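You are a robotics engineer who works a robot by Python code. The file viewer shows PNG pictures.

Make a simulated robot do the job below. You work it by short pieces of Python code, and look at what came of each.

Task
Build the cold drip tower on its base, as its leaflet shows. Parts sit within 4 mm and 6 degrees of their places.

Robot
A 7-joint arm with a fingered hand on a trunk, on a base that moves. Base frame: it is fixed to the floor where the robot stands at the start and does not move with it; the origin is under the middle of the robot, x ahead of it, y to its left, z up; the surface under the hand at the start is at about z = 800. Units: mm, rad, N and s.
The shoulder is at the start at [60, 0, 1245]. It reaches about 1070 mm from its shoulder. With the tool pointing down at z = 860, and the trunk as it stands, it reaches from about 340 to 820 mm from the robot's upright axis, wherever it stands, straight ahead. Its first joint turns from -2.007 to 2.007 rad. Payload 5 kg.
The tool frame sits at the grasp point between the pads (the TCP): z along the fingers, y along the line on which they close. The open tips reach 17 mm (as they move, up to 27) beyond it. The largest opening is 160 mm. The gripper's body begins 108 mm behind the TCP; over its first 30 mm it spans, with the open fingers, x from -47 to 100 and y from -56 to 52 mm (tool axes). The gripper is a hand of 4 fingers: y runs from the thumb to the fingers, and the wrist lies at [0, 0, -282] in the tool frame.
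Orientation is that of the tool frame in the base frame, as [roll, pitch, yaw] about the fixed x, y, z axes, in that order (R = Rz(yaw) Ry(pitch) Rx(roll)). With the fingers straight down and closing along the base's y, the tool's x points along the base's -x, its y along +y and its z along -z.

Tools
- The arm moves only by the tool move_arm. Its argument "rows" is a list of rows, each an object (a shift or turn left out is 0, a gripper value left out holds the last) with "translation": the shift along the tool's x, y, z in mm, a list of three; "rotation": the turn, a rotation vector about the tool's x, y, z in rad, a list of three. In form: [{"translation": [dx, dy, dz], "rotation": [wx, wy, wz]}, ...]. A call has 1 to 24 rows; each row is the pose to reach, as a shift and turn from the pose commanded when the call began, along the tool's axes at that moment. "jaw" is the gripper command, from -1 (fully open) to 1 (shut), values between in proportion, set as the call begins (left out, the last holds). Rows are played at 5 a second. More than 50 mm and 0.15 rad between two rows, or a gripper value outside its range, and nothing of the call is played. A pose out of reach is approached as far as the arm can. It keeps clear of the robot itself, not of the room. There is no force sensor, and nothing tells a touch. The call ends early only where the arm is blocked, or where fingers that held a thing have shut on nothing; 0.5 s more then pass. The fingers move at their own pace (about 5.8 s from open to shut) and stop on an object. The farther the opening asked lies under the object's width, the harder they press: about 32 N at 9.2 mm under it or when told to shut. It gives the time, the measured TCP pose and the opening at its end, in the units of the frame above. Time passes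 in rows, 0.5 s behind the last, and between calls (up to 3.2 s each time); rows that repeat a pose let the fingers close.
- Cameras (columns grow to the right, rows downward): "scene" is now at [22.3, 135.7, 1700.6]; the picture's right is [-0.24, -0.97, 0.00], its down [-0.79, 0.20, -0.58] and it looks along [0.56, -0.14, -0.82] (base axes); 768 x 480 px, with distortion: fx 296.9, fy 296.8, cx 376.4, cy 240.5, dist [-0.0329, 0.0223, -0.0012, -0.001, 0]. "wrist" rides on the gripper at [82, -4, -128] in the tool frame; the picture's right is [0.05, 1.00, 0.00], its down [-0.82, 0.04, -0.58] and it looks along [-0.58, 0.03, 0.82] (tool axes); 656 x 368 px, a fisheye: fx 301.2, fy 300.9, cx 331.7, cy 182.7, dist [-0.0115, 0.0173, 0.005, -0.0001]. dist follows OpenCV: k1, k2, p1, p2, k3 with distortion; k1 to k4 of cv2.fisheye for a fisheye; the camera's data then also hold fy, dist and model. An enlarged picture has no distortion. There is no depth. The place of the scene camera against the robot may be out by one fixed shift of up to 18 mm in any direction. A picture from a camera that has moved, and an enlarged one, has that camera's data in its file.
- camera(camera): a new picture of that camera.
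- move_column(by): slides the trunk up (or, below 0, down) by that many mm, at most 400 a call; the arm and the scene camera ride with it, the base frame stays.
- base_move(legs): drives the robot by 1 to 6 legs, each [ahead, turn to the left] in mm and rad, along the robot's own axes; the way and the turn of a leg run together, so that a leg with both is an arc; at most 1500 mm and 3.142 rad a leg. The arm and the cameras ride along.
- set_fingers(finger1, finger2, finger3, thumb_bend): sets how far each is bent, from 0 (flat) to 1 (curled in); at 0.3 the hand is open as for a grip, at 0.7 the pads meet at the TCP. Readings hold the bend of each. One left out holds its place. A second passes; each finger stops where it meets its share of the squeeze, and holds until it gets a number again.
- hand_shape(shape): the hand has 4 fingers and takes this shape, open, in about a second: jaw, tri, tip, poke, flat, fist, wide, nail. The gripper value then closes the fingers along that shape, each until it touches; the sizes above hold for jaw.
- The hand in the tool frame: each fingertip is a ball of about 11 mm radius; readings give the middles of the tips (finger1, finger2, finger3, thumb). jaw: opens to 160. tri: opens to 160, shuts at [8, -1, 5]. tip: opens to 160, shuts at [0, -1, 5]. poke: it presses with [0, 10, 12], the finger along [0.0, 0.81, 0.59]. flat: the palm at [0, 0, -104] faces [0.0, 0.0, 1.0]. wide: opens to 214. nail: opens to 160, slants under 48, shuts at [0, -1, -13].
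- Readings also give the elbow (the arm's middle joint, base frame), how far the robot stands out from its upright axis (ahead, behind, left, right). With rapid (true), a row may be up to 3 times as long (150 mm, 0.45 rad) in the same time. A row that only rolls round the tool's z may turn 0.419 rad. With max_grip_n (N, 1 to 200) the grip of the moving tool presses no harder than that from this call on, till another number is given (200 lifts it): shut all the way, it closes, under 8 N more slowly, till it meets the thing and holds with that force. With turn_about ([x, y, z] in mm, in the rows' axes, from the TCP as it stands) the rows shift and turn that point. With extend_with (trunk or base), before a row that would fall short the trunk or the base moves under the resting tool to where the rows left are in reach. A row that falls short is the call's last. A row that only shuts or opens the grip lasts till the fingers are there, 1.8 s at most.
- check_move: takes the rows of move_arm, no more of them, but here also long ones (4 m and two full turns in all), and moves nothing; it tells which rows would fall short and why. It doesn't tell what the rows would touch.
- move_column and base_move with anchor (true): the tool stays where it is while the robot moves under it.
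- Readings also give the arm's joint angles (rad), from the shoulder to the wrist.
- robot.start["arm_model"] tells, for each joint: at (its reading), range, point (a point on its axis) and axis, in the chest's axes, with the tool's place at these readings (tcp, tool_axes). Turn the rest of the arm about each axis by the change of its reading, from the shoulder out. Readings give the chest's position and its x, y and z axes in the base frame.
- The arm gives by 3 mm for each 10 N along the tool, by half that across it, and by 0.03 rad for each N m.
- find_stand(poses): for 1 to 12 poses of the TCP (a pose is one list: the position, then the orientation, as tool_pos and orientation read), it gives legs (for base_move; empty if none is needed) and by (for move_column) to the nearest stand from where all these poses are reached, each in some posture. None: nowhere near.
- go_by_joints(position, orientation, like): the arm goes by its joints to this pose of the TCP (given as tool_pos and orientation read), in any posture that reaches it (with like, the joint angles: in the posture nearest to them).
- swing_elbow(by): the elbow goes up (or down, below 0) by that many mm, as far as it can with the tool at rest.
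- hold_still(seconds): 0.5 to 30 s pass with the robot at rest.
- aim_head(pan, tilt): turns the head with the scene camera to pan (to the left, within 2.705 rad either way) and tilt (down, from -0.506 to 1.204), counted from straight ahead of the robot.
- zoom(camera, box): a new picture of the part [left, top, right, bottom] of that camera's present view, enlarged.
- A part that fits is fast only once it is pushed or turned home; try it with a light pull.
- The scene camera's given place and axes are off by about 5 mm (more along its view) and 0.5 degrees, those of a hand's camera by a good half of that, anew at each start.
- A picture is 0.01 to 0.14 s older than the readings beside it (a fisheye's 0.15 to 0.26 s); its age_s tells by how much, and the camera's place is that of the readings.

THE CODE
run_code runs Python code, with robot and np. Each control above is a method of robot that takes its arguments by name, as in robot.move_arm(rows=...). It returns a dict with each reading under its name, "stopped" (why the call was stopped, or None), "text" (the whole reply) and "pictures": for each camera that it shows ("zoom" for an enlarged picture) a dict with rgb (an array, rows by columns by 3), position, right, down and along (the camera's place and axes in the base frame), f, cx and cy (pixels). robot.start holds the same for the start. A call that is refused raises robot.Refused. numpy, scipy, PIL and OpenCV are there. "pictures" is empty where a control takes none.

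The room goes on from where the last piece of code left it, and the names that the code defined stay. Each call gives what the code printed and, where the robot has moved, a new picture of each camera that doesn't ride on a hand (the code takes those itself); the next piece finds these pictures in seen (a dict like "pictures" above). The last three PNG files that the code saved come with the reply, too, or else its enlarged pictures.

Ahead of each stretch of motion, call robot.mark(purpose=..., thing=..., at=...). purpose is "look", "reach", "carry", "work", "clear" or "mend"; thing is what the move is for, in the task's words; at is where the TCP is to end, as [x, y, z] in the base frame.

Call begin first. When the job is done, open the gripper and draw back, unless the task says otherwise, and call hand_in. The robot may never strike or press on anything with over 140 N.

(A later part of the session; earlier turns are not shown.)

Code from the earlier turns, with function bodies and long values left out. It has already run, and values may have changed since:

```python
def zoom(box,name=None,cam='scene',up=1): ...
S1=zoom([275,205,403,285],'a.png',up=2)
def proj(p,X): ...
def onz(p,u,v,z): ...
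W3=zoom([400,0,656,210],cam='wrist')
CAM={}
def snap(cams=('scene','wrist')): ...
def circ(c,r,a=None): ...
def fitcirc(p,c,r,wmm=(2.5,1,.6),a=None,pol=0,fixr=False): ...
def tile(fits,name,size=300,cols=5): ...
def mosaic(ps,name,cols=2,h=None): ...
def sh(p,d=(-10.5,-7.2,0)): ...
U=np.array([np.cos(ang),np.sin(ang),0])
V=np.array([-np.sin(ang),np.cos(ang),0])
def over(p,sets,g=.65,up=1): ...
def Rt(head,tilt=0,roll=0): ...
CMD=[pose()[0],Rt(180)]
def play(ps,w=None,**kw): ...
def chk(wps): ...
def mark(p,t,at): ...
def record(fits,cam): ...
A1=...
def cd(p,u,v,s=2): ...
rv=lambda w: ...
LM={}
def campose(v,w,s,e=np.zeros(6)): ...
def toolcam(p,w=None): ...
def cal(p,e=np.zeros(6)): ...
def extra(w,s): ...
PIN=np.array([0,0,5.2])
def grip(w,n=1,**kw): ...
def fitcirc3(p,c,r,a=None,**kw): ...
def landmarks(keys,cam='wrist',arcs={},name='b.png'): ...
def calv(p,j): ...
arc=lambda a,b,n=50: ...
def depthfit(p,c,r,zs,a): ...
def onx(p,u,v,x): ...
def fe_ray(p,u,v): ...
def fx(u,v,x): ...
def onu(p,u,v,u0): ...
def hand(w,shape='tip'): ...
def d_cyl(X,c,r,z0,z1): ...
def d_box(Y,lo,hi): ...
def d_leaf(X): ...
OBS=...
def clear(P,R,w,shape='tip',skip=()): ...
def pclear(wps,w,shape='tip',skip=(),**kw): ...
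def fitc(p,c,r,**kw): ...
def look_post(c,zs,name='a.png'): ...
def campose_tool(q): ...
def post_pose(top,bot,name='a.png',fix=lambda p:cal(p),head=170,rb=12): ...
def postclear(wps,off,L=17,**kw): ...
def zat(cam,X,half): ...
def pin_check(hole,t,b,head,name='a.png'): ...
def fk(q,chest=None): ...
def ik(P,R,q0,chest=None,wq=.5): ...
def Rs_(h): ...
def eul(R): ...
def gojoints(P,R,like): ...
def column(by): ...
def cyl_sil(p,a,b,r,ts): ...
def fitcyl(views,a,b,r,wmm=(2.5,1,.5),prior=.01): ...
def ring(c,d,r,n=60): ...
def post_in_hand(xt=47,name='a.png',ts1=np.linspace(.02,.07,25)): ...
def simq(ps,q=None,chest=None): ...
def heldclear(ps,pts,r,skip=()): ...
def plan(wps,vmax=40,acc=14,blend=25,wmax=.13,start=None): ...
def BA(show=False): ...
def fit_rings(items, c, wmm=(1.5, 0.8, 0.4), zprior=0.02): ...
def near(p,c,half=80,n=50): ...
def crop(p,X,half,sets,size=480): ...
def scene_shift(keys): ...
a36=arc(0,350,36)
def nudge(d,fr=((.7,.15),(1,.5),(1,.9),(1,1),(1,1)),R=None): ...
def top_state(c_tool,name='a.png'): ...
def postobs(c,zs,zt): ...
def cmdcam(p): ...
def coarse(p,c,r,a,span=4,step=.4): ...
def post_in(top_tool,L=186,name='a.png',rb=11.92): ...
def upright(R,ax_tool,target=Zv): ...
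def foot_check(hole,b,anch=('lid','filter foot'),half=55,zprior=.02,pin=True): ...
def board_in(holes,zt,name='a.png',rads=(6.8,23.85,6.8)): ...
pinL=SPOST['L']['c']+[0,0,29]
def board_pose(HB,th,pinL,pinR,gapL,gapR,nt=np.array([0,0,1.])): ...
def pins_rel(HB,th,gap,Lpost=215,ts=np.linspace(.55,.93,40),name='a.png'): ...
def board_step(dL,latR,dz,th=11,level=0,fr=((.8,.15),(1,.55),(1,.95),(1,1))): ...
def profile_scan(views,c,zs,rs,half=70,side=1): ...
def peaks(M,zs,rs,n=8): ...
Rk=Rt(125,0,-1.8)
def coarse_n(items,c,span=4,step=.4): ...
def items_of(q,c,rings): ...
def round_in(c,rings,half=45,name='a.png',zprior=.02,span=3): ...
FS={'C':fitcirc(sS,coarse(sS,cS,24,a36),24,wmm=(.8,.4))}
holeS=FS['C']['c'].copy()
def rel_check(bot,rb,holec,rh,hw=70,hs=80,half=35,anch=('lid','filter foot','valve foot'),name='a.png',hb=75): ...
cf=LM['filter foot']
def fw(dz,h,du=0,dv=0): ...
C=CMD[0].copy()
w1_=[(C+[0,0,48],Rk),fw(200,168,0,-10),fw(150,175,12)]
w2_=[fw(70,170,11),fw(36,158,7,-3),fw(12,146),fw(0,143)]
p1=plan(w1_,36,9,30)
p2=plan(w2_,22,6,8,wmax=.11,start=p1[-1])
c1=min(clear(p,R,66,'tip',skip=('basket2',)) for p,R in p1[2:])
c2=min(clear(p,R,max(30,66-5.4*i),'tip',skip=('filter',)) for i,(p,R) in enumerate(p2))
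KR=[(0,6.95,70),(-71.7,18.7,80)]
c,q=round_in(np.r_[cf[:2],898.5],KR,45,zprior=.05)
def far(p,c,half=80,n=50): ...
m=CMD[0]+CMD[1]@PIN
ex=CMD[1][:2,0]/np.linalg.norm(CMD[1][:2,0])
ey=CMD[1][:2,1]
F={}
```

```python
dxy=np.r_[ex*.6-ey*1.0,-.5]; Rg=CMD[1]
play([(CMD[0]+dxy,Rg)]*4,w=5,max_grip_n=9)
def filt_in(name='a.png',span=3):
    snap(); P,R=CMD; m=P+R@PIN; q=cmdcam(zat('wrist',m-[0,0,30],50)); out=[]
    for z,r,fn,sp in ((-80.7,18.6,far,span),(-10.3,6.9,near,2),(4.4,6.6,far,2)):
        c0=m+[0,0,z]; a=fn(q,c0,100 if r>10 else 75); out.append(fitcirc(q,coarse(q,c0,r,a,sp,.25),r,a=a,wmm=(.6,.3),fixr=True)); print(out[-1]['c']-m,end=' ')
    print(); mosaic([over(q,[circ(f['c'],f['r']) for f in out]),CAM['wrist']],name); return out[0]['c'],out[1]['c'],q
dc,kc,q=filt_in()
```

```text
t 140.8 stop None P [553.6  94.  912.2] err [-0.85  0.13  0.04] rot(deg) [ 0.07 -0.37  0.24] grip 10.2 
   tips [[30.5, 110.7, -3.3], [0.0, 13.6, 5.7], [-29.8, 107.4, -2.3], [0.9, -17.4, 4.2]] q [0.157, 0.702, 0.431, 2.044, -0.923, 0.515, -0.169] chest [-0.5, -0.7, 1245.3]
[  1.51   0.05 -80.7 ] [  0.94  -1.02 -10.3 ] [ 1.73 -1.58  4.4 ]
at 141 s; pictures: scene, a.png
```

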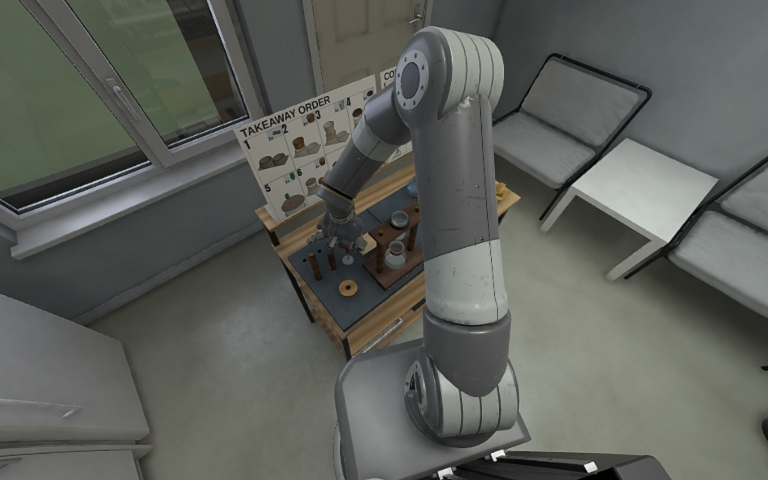

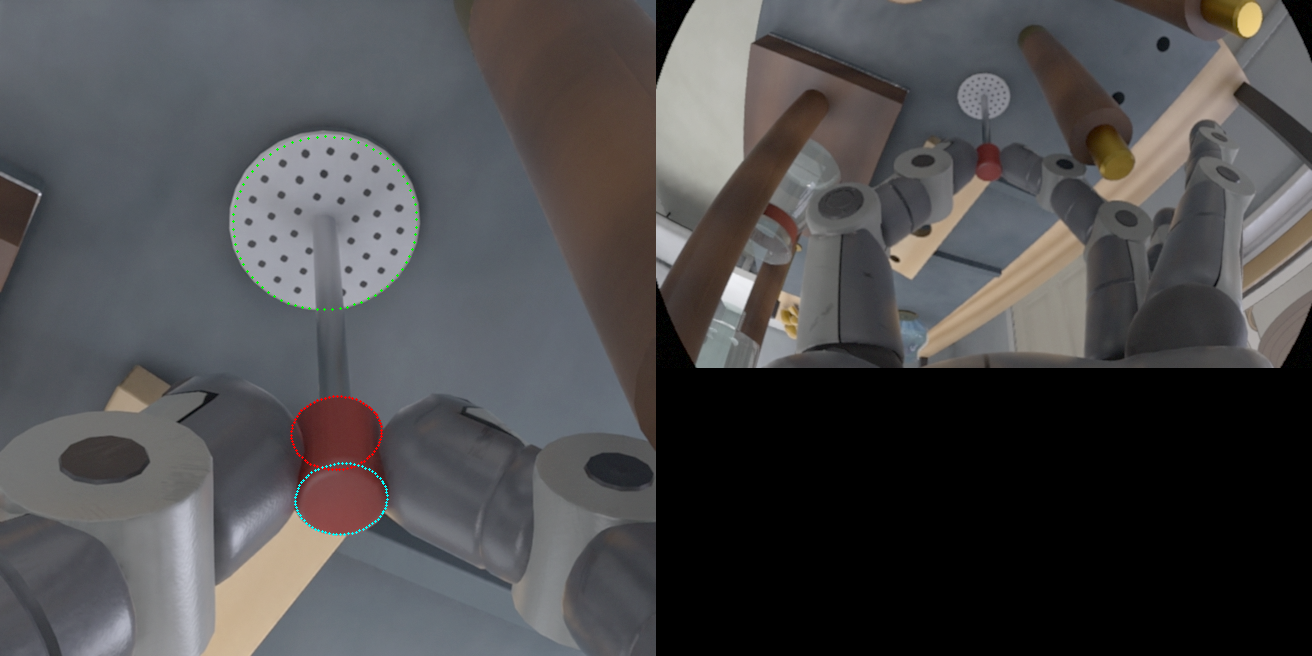

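```python
mark('carry','filter',holeS+[0,0,40])
nudge([0,0,4],fr=((1,.5),(1,1),(1,1),(1,1)))
dc,kc,q=filt_in()
```

```text
t 142.1 stop None P [554.2  93.3 915.8] err [-0.25 -0.57 -0.36] rot(deg) [ 0.07 -0.37  0.24] grip 10.2 
   tips [[30.5, 97.2, 4.1], [0.0, 13.6, 5.7], [-30.1, 93.4, 3.5], [0.9, -17.4, 4.2]] q [0.164, 0.695, 0.436, 2.046, -0.92, 0.52, -0.178] chest [-0.5, -0.7, 1245.3]
[  0.82  -0.69 -80.7 ] [  1.06  -0.73 -10.3 ] [ 1.73 -1.26  4.4 ]
at 142 s; pictures: scene, a.png
```

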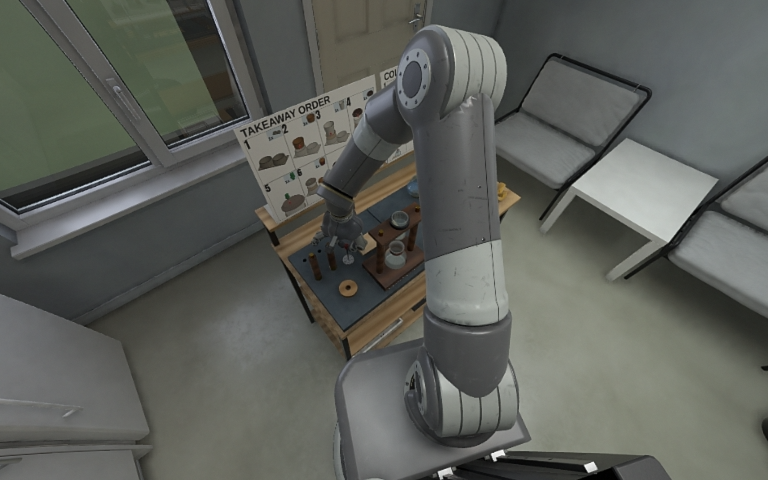

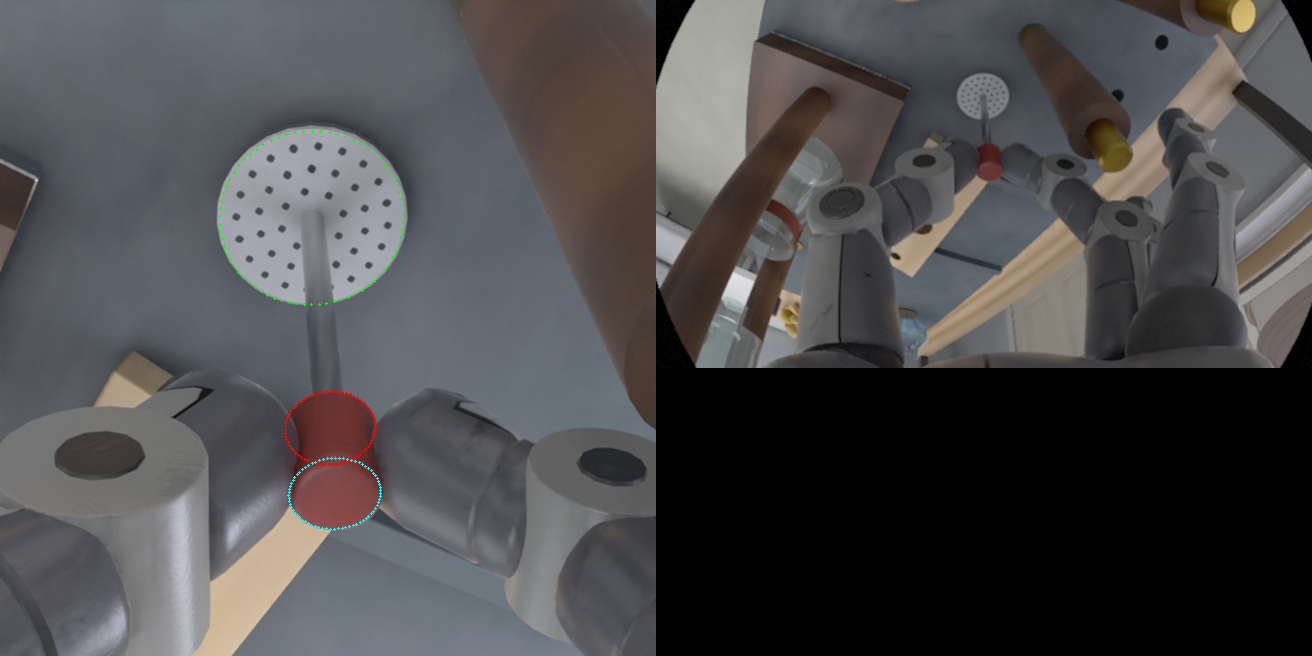

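```python
del OBS['filter']; Rg2=Rt(178,6,-3); rim=np.r_[holeS[:2]+[.3,.8],1071.6]
Tf=rim+[0,0,93]-Rg2@PIN
wps=[fw(14,146),fw(38,158,7,-3),fw(72,170,11),fw(150,175,12),fw(290,178,0,-6),(Tf+[0,0,30],Rg2),(Tf,Rg2)]
ps=plan(wps,30,7,12,wmax=.12); FP=np.array([PIN+Rg2.T@[a,b,-81] for a,b in ((15,0),(-15,0),(0,15),(0,-15),(11,11),(-11,11),(11,-11),(-11,-11))])
print(len(ps),heldclear(ps[:-4],FP,4,skip=('foam',)),min(clear(p,R,12,'tip') for p,R in ps))
assert heldclear(ps[:-4],FP,4,skip=('foam',))[0]>10 and len(ps)<=24
play(ps)
dc,kc,q=filt_in('b.png')
x=rel_check(dc+[0,0,1.5],18.8,rim,22.95,hw=75,hs=100,half=36,anch=('lid','valve foot'),hb=179)
```

```text
23 (23.7, 'short1') (11.2, 'short1')
t 147.0 stop None P [ 503.8  -57.2 1169.9] err [0.25 0.33 0.14] rot(deg) [ 0.11  0.09 -0.06] grip 10.2 
   tips [[30.1, 95.1, 5.3], [0.0, 13.6, 5.7], [-30.1, 93.4, 3.5], [0.9, -17.4, 4.2]] q [1.108, 0.129, 0.997, 2.066, -0.347, 1.061, -1.904] chest [-0.5, -0.6, 1245.0]
[  1.14  -0.33 -80.7 ] [  1.32  -0.01 -10.3 ] [2.27 0.07 4.4 ] 
hole [-0.65  0.83  0.  ] part - hole [ 0.56 -0.97 13.8 ]
hole [-1.34 -0.44  0.  ] part - hole [ 0.92 -1.18 13.8 ]
joint [ 0.45 -1.01  0.47]
at 147 s; pictures: scene, b.png, a.png
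```

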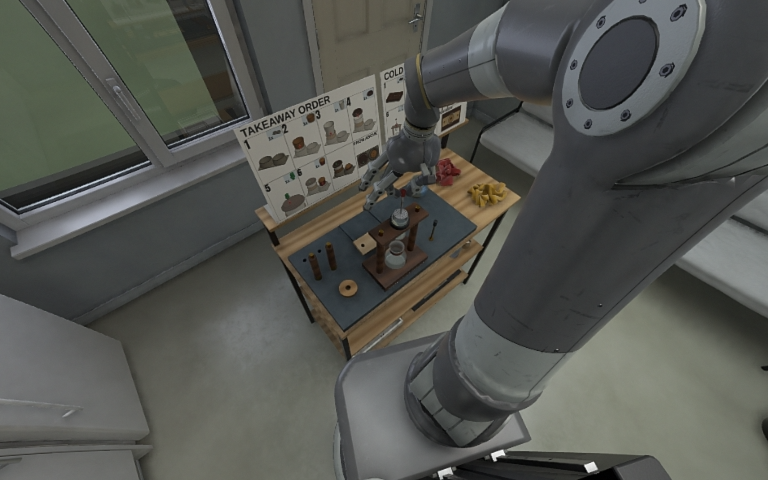

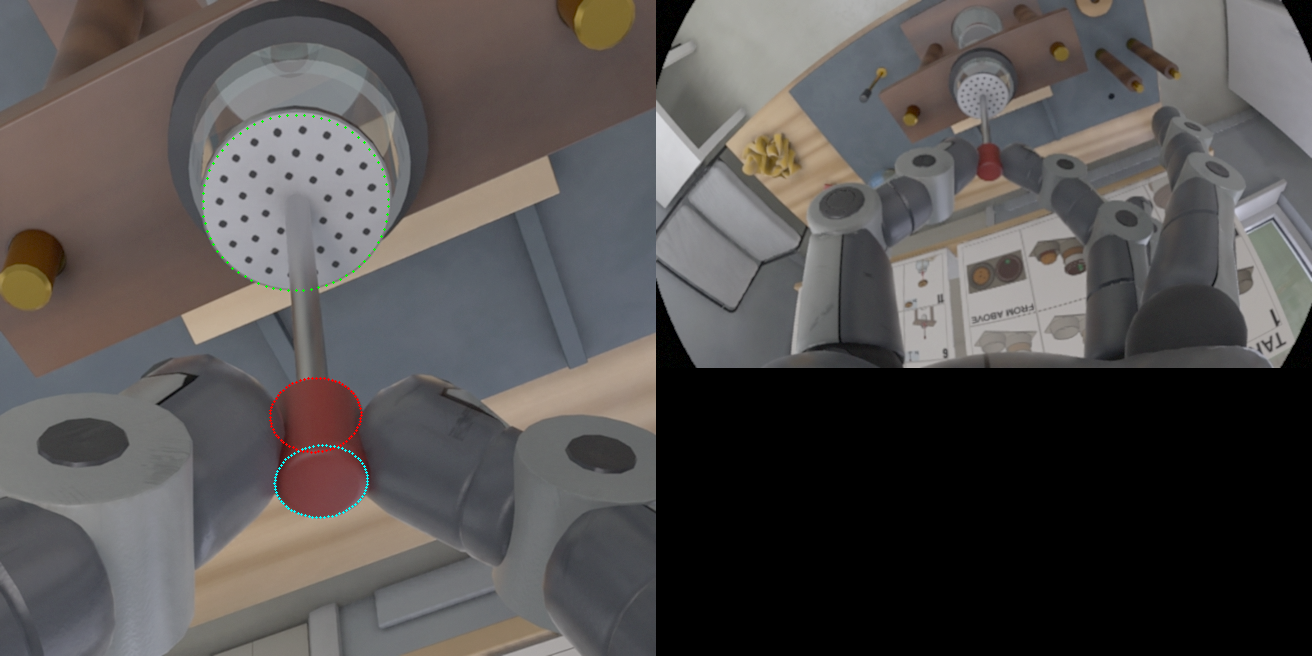

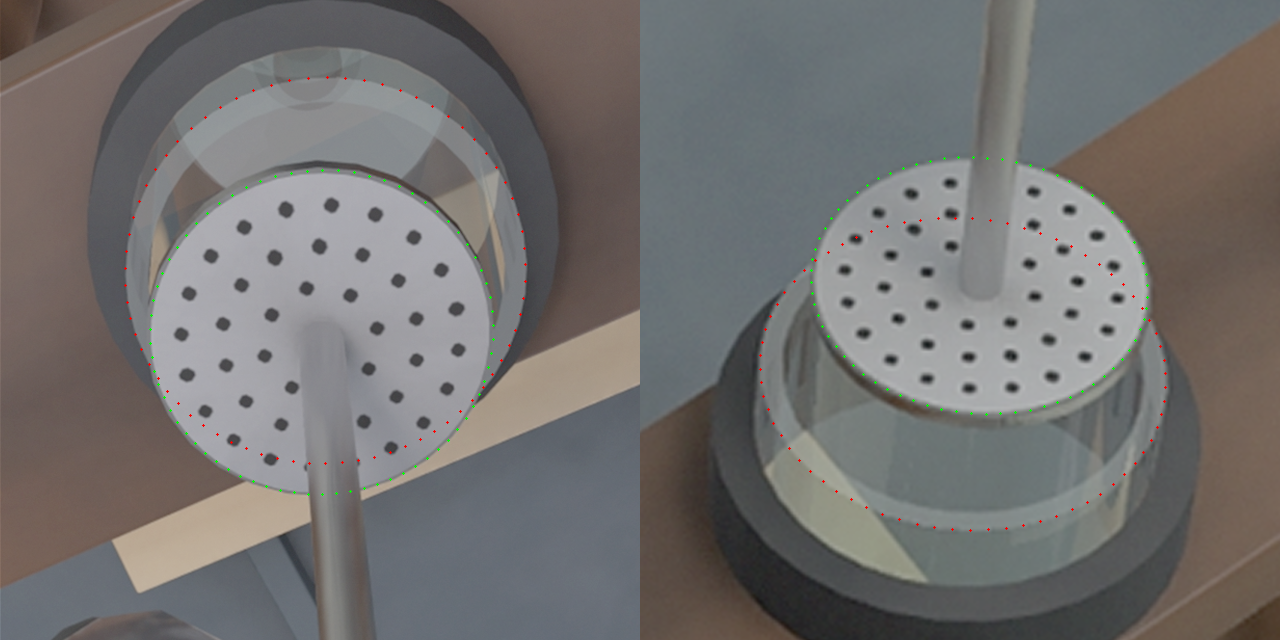

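```python
C=CMD[0]+[-.45,1.0,0]
mark('carry','filter',C-[0,0,79])
play([(C+np.array([.15,-.3,0])*(d<3)-[0,0,d],Rg2) for d in (2,7,13,21,32,45,57,67,74,78,79)])
snap(); P,R=CMD
mosaic([zat('wrist',rim,45),zat('scene',rim-[0,0,25],45)],'a.png')
```

```text
t 149.5 stop None P [ 504.5  -55.3 1089.7] err [ 1.4   1.23 -1.06] rot(deg) [ 0.11  0.09 -0.06] grip 10.2 
   tips [[30.1, 95.1, 5.3], [0.0, 13.6, 5.7], [-30.1, 93.4, 3.5], [0.9, -17.4, 4.2]] q [1.0, 0.298, 0.927, 2.157, -0.492, 0.836, -1.656] chest [0.4, 1.7, 1244.8]
at 150 s; pictures: scene, a.png
```

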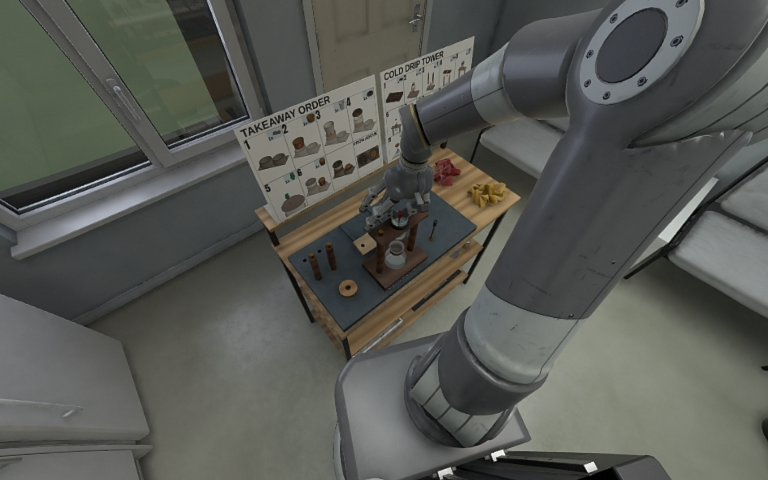

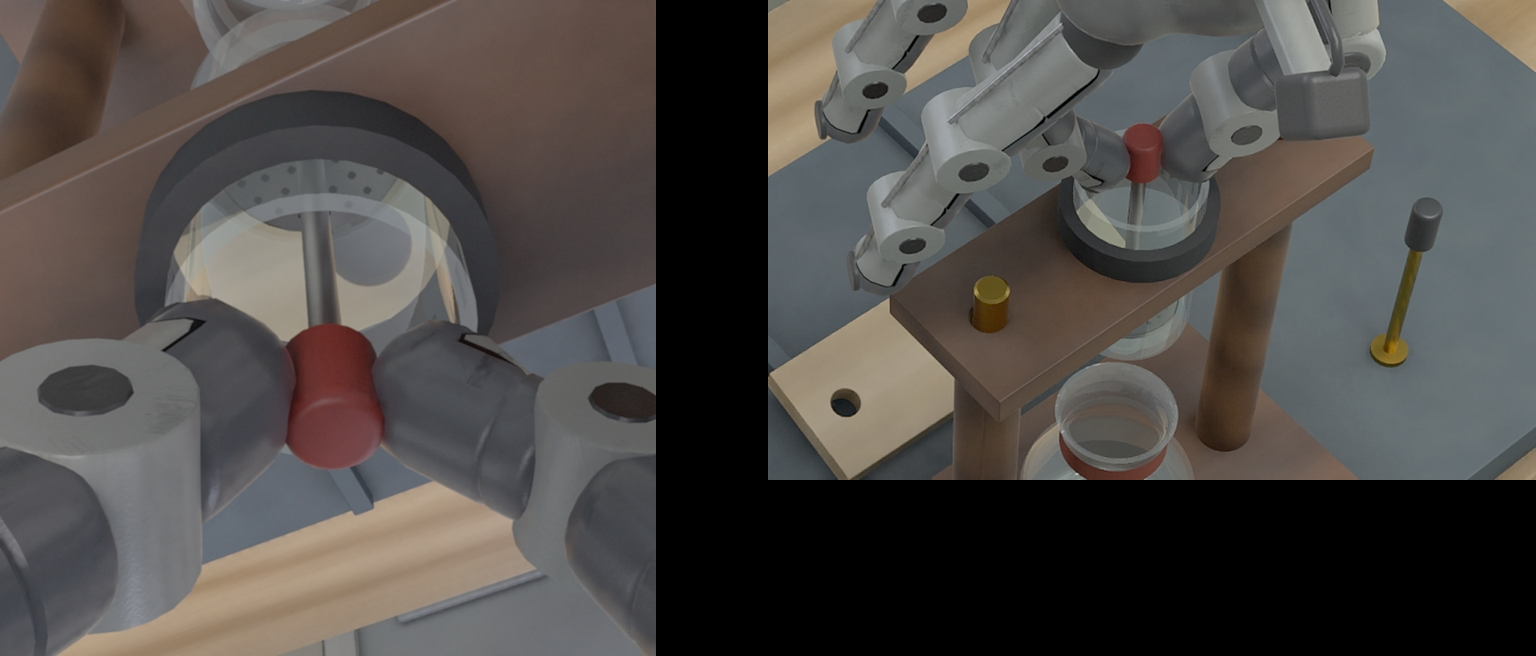

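```python
SH={}; ims=[]
for k in ('short1','short2'):
    c0=np.r_[LM[k][:2],949.5]; vs=[calv(S1,0),calv(W3,1),calv(A1[2],2)]; its=[(p,0,11.92,near(p,c0,130)) for p in vs]
    SH[k],e=fit_rings(its,c0,wmm=(1.5,.8,.4)); print(k,SH[k],e); ims+=[crop(p,SH[k],22,[circ(SH[k],11.92,a36)],300) for p in vs]
mosaic(ims,'a.png',cols=3)
OBS['knob']=lambda X:d_cyl(X,holeS,8,1000,1090)
def pw(c,R,z=937.5): return np.r_[c[:2],z]-R@PIN
Rq=Rt(168,22,-2.6); Gq=pw(SH['short2'],Rq); C=CMD[0]+[0,0,3]
wps=[(C+[0,0,32],Rg2),(Gq+[-25,-20,165],Rq),(Gq+[-6,0,45],Rq),(Gq,Rq)]
ps=plan(wps,36,8,30,start=(C,Rg2)); print(len(ps),[clear(p,R,40,'tip',skip=('knob','basket2') if i<3 else ()) for i,(p,R) in enumerate(ps)])
```

```text
short1 [540.5  146.77 949.43] 0.10304193777140064
short2 [514.9  201.18 949.63] 0.04879077143636234
18 [(30.8, 'shelf1'), (39.9, 'postL'), (46.7, 'postL'), (15.0, 'knob'), (24.9, 'knob'), (35.1, 'postL'), (45.8, 'postL'), (60.7, 'shelf1'), (84.0, 'shelf1'), (100.7, 'leaf'), (90.1, 'leaf'), (61.9, 'short2'), (31.9, 'short2'), (14.9, 'short2'), (8.3, 'short2'), (7.9, 'short2'), (8.0, 'short2'), (8.0, 'short2')]
at 150 s; pictures: a.png
```

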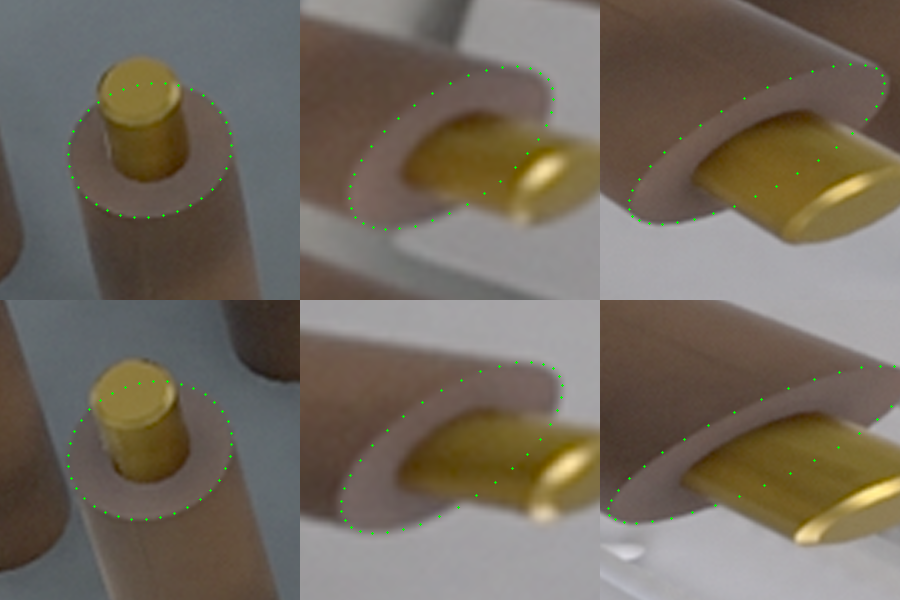

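```python
mark('clear','filter',C)
C0=CMD[0].copy(); play([(C0+[0,0,d],Rg2) for d in (0,.5,1.5,3)],w=42)
snap(); mosaic([zat('wrist',rim,45),zat('scene',rim-[0,0,25],45)],'b.png')
Gq=pw(SH['short2'],Rq,933); wps=[(C+[0,0,32],Rg2),(Gq+[-25,-20,170],Rq),(Gq+[-6,0,45],Rq),(Gq,Rq)]
ps=plan(wps,36,8,30); print(min(clear(p,R,42,'tip',skip=('short2',)) for p,R in ps[3:]))
mark('reach','short post',Gq); play(ps)
tt,bt=post_in((SH['short2']-CMD[0])@Rq,L=126)
```

```text
t 152.6 stop None P [ 503.1  -56.3 1094.2] err [-0.    0.23  0.44] rot(deg) [ 0.11  0.09 -0.06] grip 42.1 
   tips [[30.9, 125.4, -14.6], [0.4, 31.7, 7.4], [-29.5, 124.8, -15.5], [0.0, -35.5, 4.9]] q [1.009, 0.291, 0.934, 2.155, -0.483, 0.845, -1.67] chest [0.4, 1.6, 1244.8]
(13.4, 'short1')
t 157.1 stop None P [513.2 201.9 938.6] err [0.25 0.53 0.78] rot(deg) [0.05 0.08 0.31] grip 41.0 
   tips [[30.9, 125.4, -14.6], [0.4, 31.7, 7.4], [-29.5, 124.8, -15.5], [0.0, -35.5, 4.9]] q [-0.033, 0.634, 0.569, 2.246, -1.766, 0.604, 0.463] chest [0.3, 1.8, 1244.7]
in hand top [ -4.31   0.74 -10.59] dir [  1.3    2.51 140.  ] foot [ 41.77  -4.41 106.58] top-foot [ -1.26  -0.32 126.  ] pinch off [-1.88  0.4  16.27]
at 158 s; pictures: scene, b.png, a.png
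```

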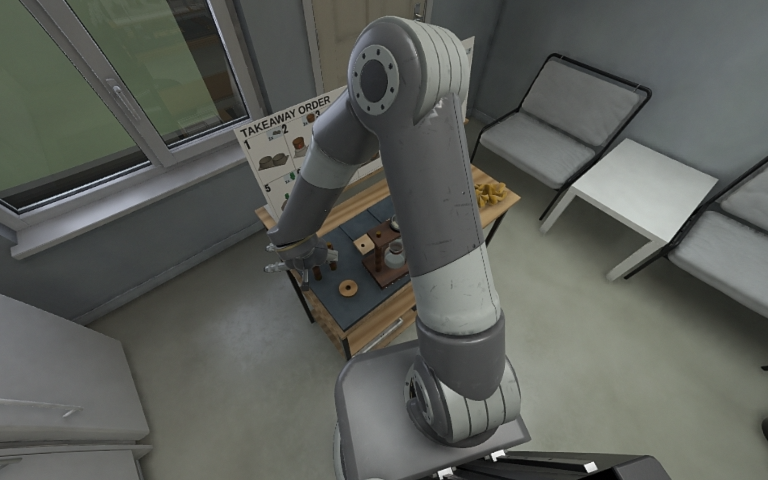

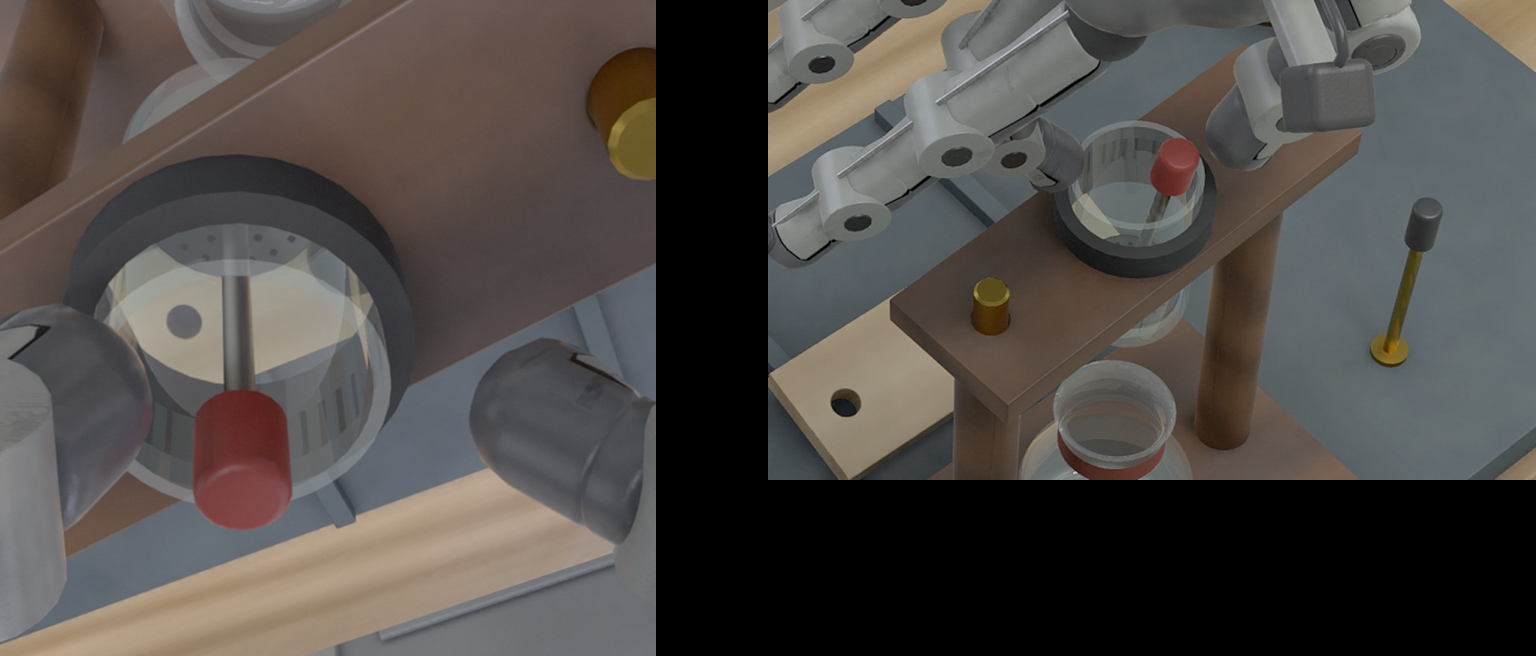

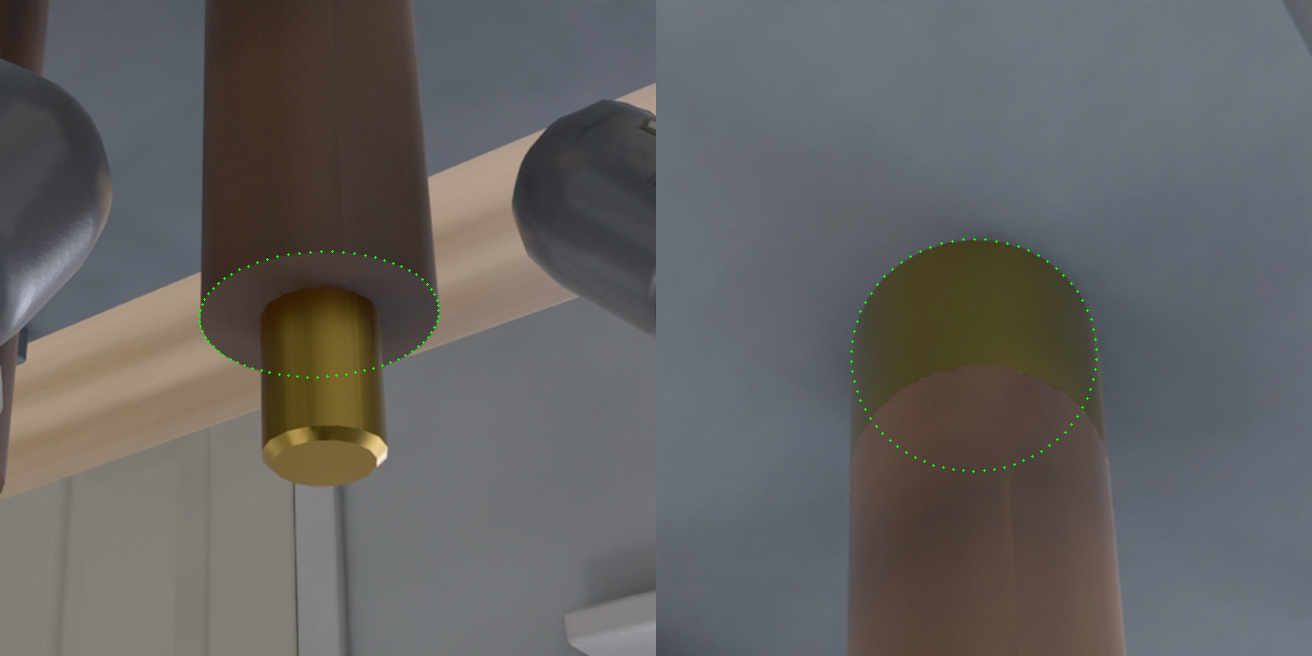

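```python
snap(); print(proj(CAM['wrist'],rim),proj(CAM['wrist'],rim-[0,0,70]))
mosaic([zat('scene',rim-[0,0,25],45),CAM['wrist'],zoom([0,150,110,368],cam='wrist')],'a.png')
```

```text
[[ -7.55 354.85]] [[ 13.38 269.11]]
at 162 s; pictures: a.png
```

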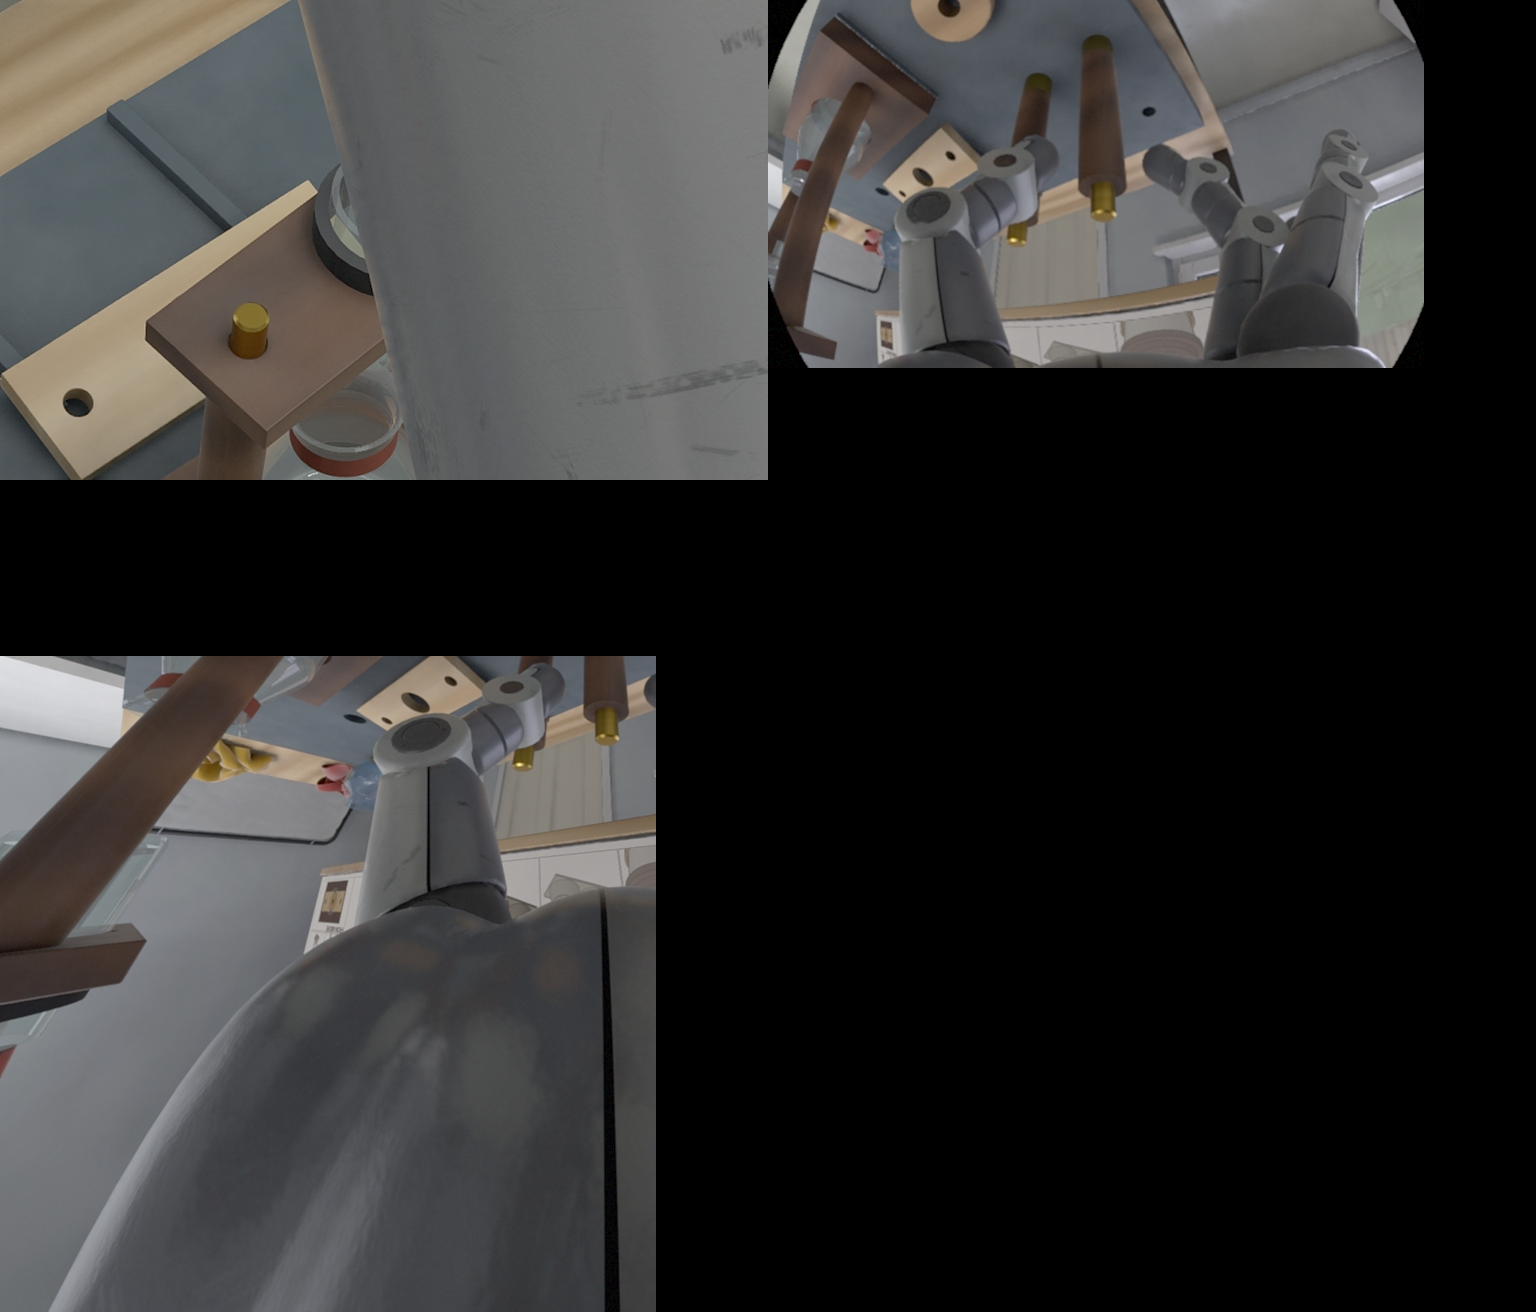

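```python
ims=[]
for i in range(4):
    r=robot.zoom(camera='wrist',box=[0,250,16,368]); p=cal(r['pictures']['zoom']); ims.append(over(p,[circ(rim,23,a36),np.linspace(rim-[0,0,75],rim+[0,0,15],19)]))
mosaic(ims,'a.png')
```

```text
at 166 s; pictures: a.png
```

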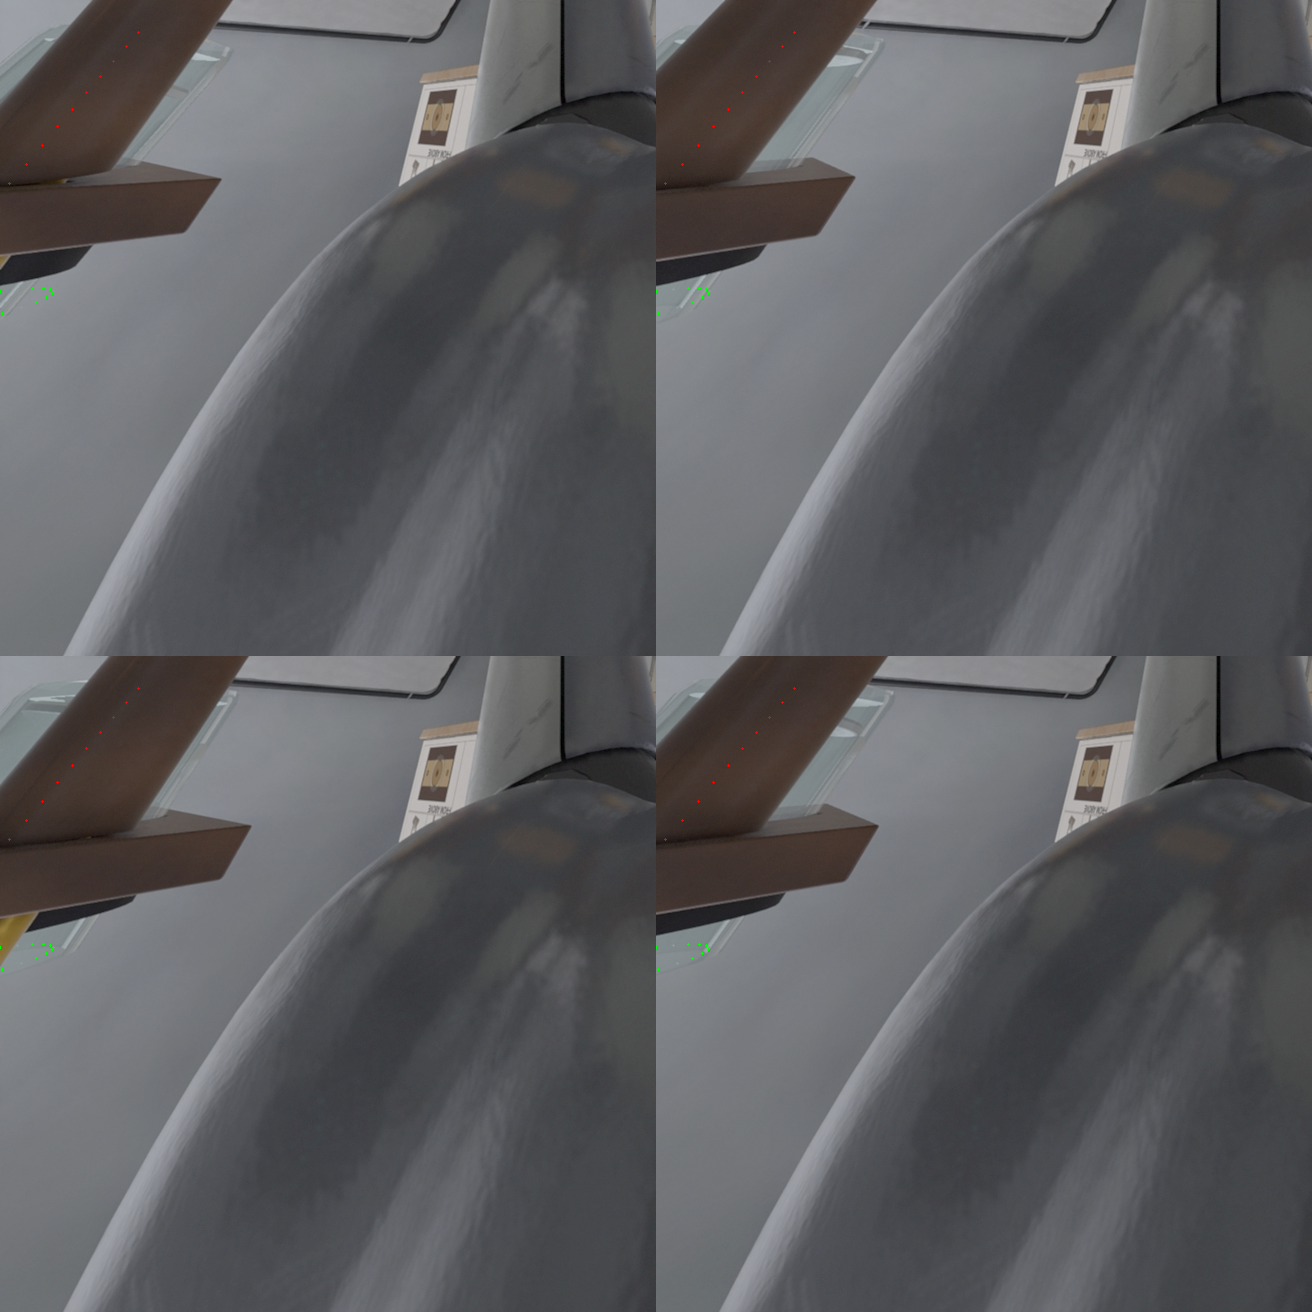

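```python
def track(n=10,box=[355,205,425,255]):
    out=[]; ps=[]
    for i in range(n):
        p=robot.zoom(camera='scene',box=box)['pictures']['zoom']; ps.append(p); q=cal(p); a=p['rgb'].astype(float)
        uv=proj(q,pinL-[0,0,5])[0]; Y,X=np.mgrid[:480,:768]; m=(a[...,0]>1.9*a[...,2])&(a[...,1]>1.9*a[...,2])&(np.hypot(X-uv[0],Y-uv[1])<70)
        out.append(onz(q,X[m].mean(),Y[m].mean(),1060)[:2]-pinL[:2] if m.sum()>50 else [np.nan]*2)
    print(np.array(out).T); return ps
ps_=track(10); mosaic(ps_[:6],'a.png',cols=3,h=320)
```

```text
[[-6.83 -4.28 -7.45 -5.33 -6.15 -6.07 -6.07 -6.07 -6.06 -6.07]
 [-3.09 -0.22 -0.68  0.02 -0.68 -0.69 -0.72 -0.71 -0.7  -0.71]]
at 170 s; pictures: a.png
```

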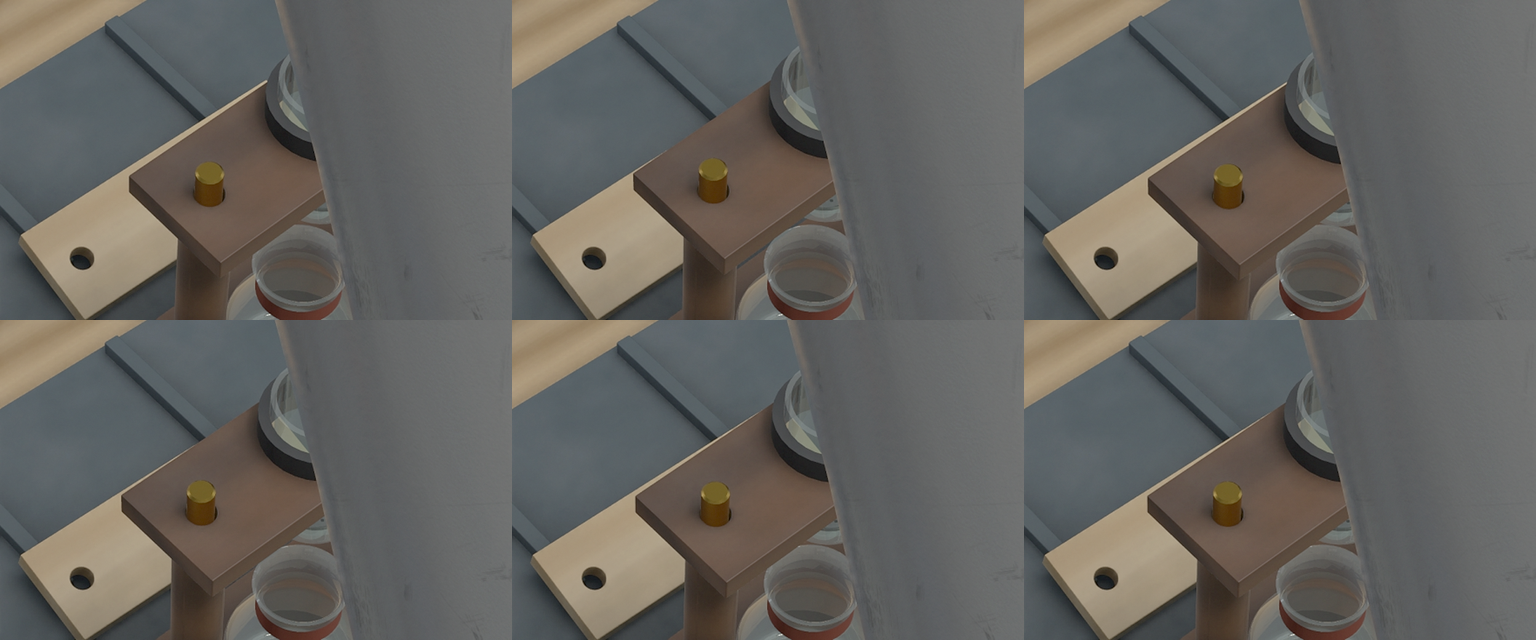

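```python
snap(); ds,_=scene_shift(('lid',)); s=sh(cal(zat('scene',pinL,25)),ds); c0=FS['L']['c']
f=fitcirc(s,coarse(s,c0,5.9,a36,4,.25),5.9,a=near(s,c0,80),wmm=(.4,.3),fixr=True); print(f['c']-c0)
ims=[over(s,[circ(f['c'],5.9,a36),circ(rim,23),circ(rim-[0,0,10.7],27.75)])]
for box in ([0,150,110,368],[0,100,16,368],[0,190,16,368]):
    p=cal(zoom(box,cam='wrist')); ims.append(over(p,[circ(rim,23,a36),np.linspace(rim-[0,0,75],rim+[0,0,15],19)]))
mosaic(ims,'a.png')
```

```text
[-3.02 -0.96  0.  ]
at 170 s; pictures: a.png
```

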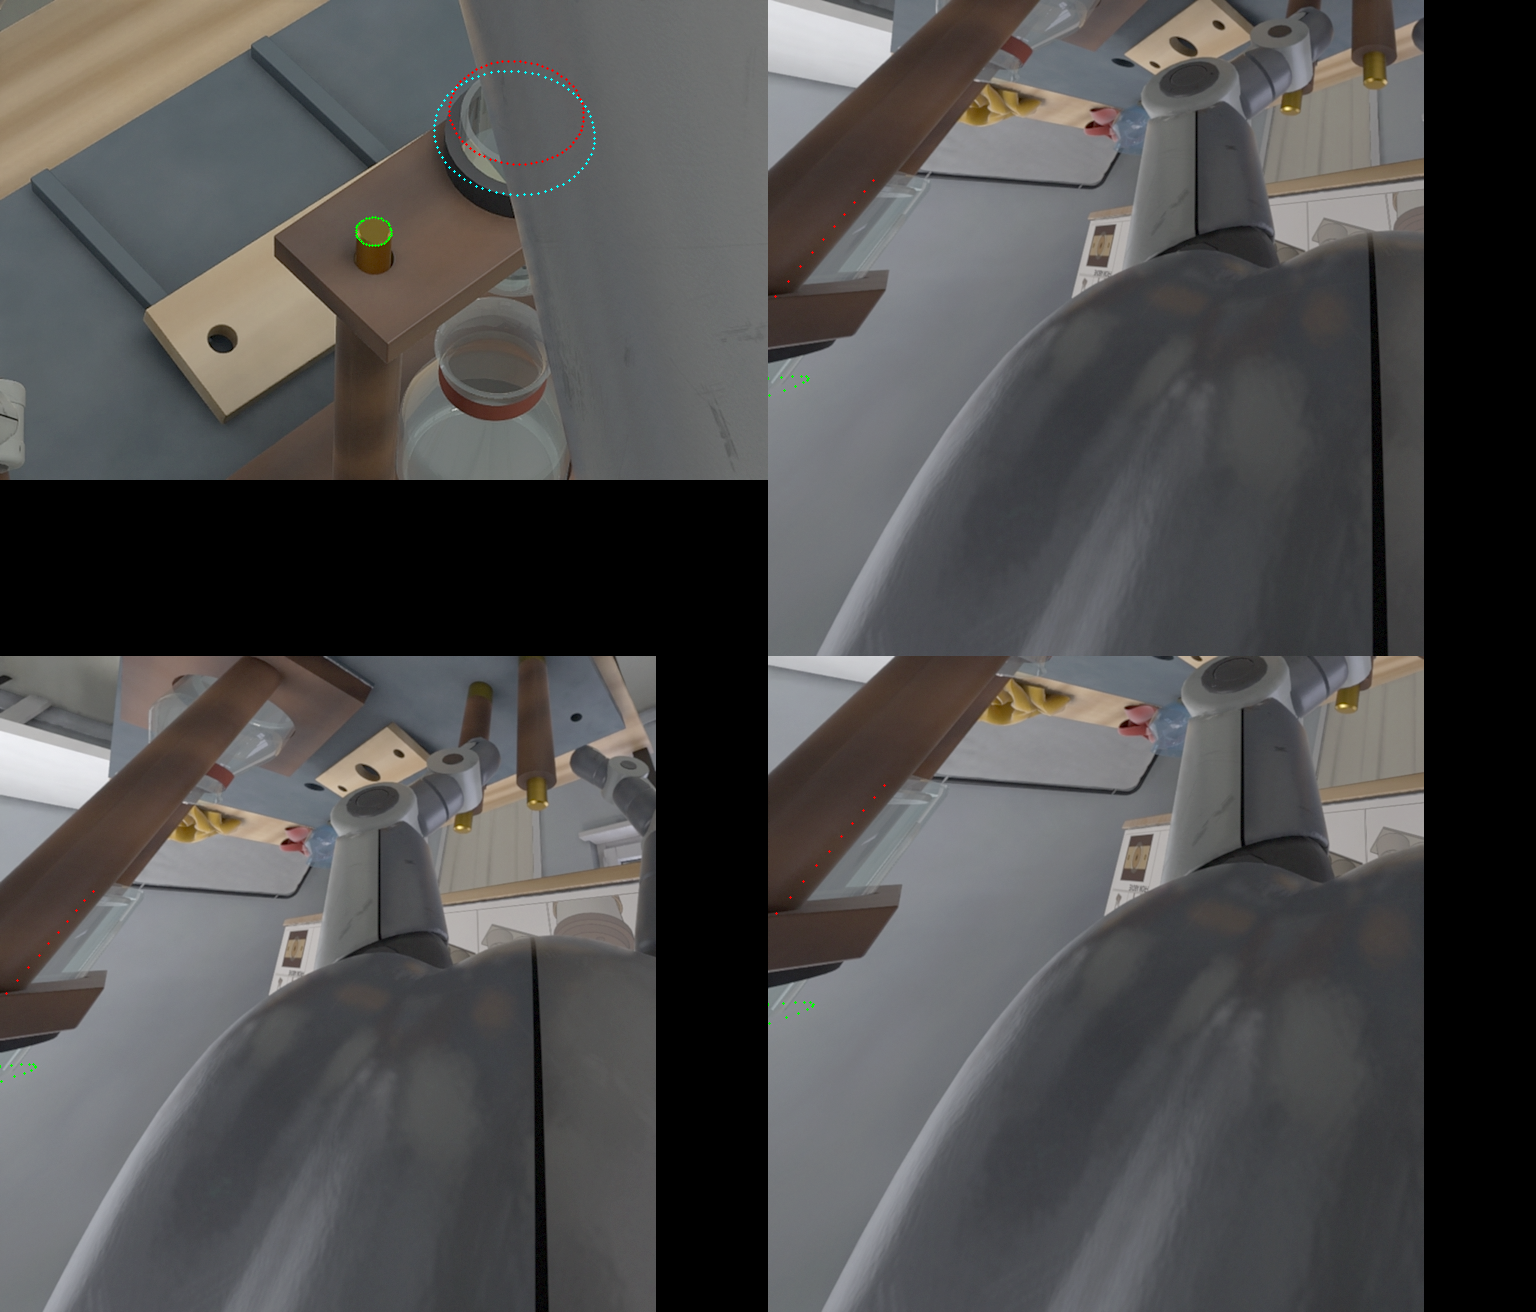

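```python
Rv=Rt(125,4,-2); Tv=np.array([498,-58,1135.])
wps=[(Gq+[-6,0,50],Rq),(Gq+[-20,-30,190],Rt(155,15,-2)),(Tv,Rv)]
ps=plan(wps,36,8,30); print(min(clear(p,R,60,'tip',skip=('short2',)) for p,R in ps[3:]))
mark('mend','dark shelf',Tv); play(ps)
snap(); sM=zat('scene',rim-[0,0,60],90); wM=zat('wrist',rim,90); mosaic([sM],'a.png',cols=1,h=860); mosaic([wM,zat('wrist',rim,40)],'b.png')
```

```text
(34.7, 'short1')
t 173.4 stop None P [ 498.2  -58.5 1134.2] err [ 0.2 -0.5 -0.8] rot(deg) [ 0.06 -0.21  0.23] grip 41.0 
   tips [[30.9, 125.4, -14.6], [0.4, 31.7, 7.4], [-29.5, 124.8, -15.5], [0.6, -33.5, 4.8]] q [0.88, 0.171, 0.826, 2.108, -0.476, 0.995, -0.81] chest [-0.4, -0.6, 1245.3]
at 173 s; pictures: scene, a.png, b.png
```

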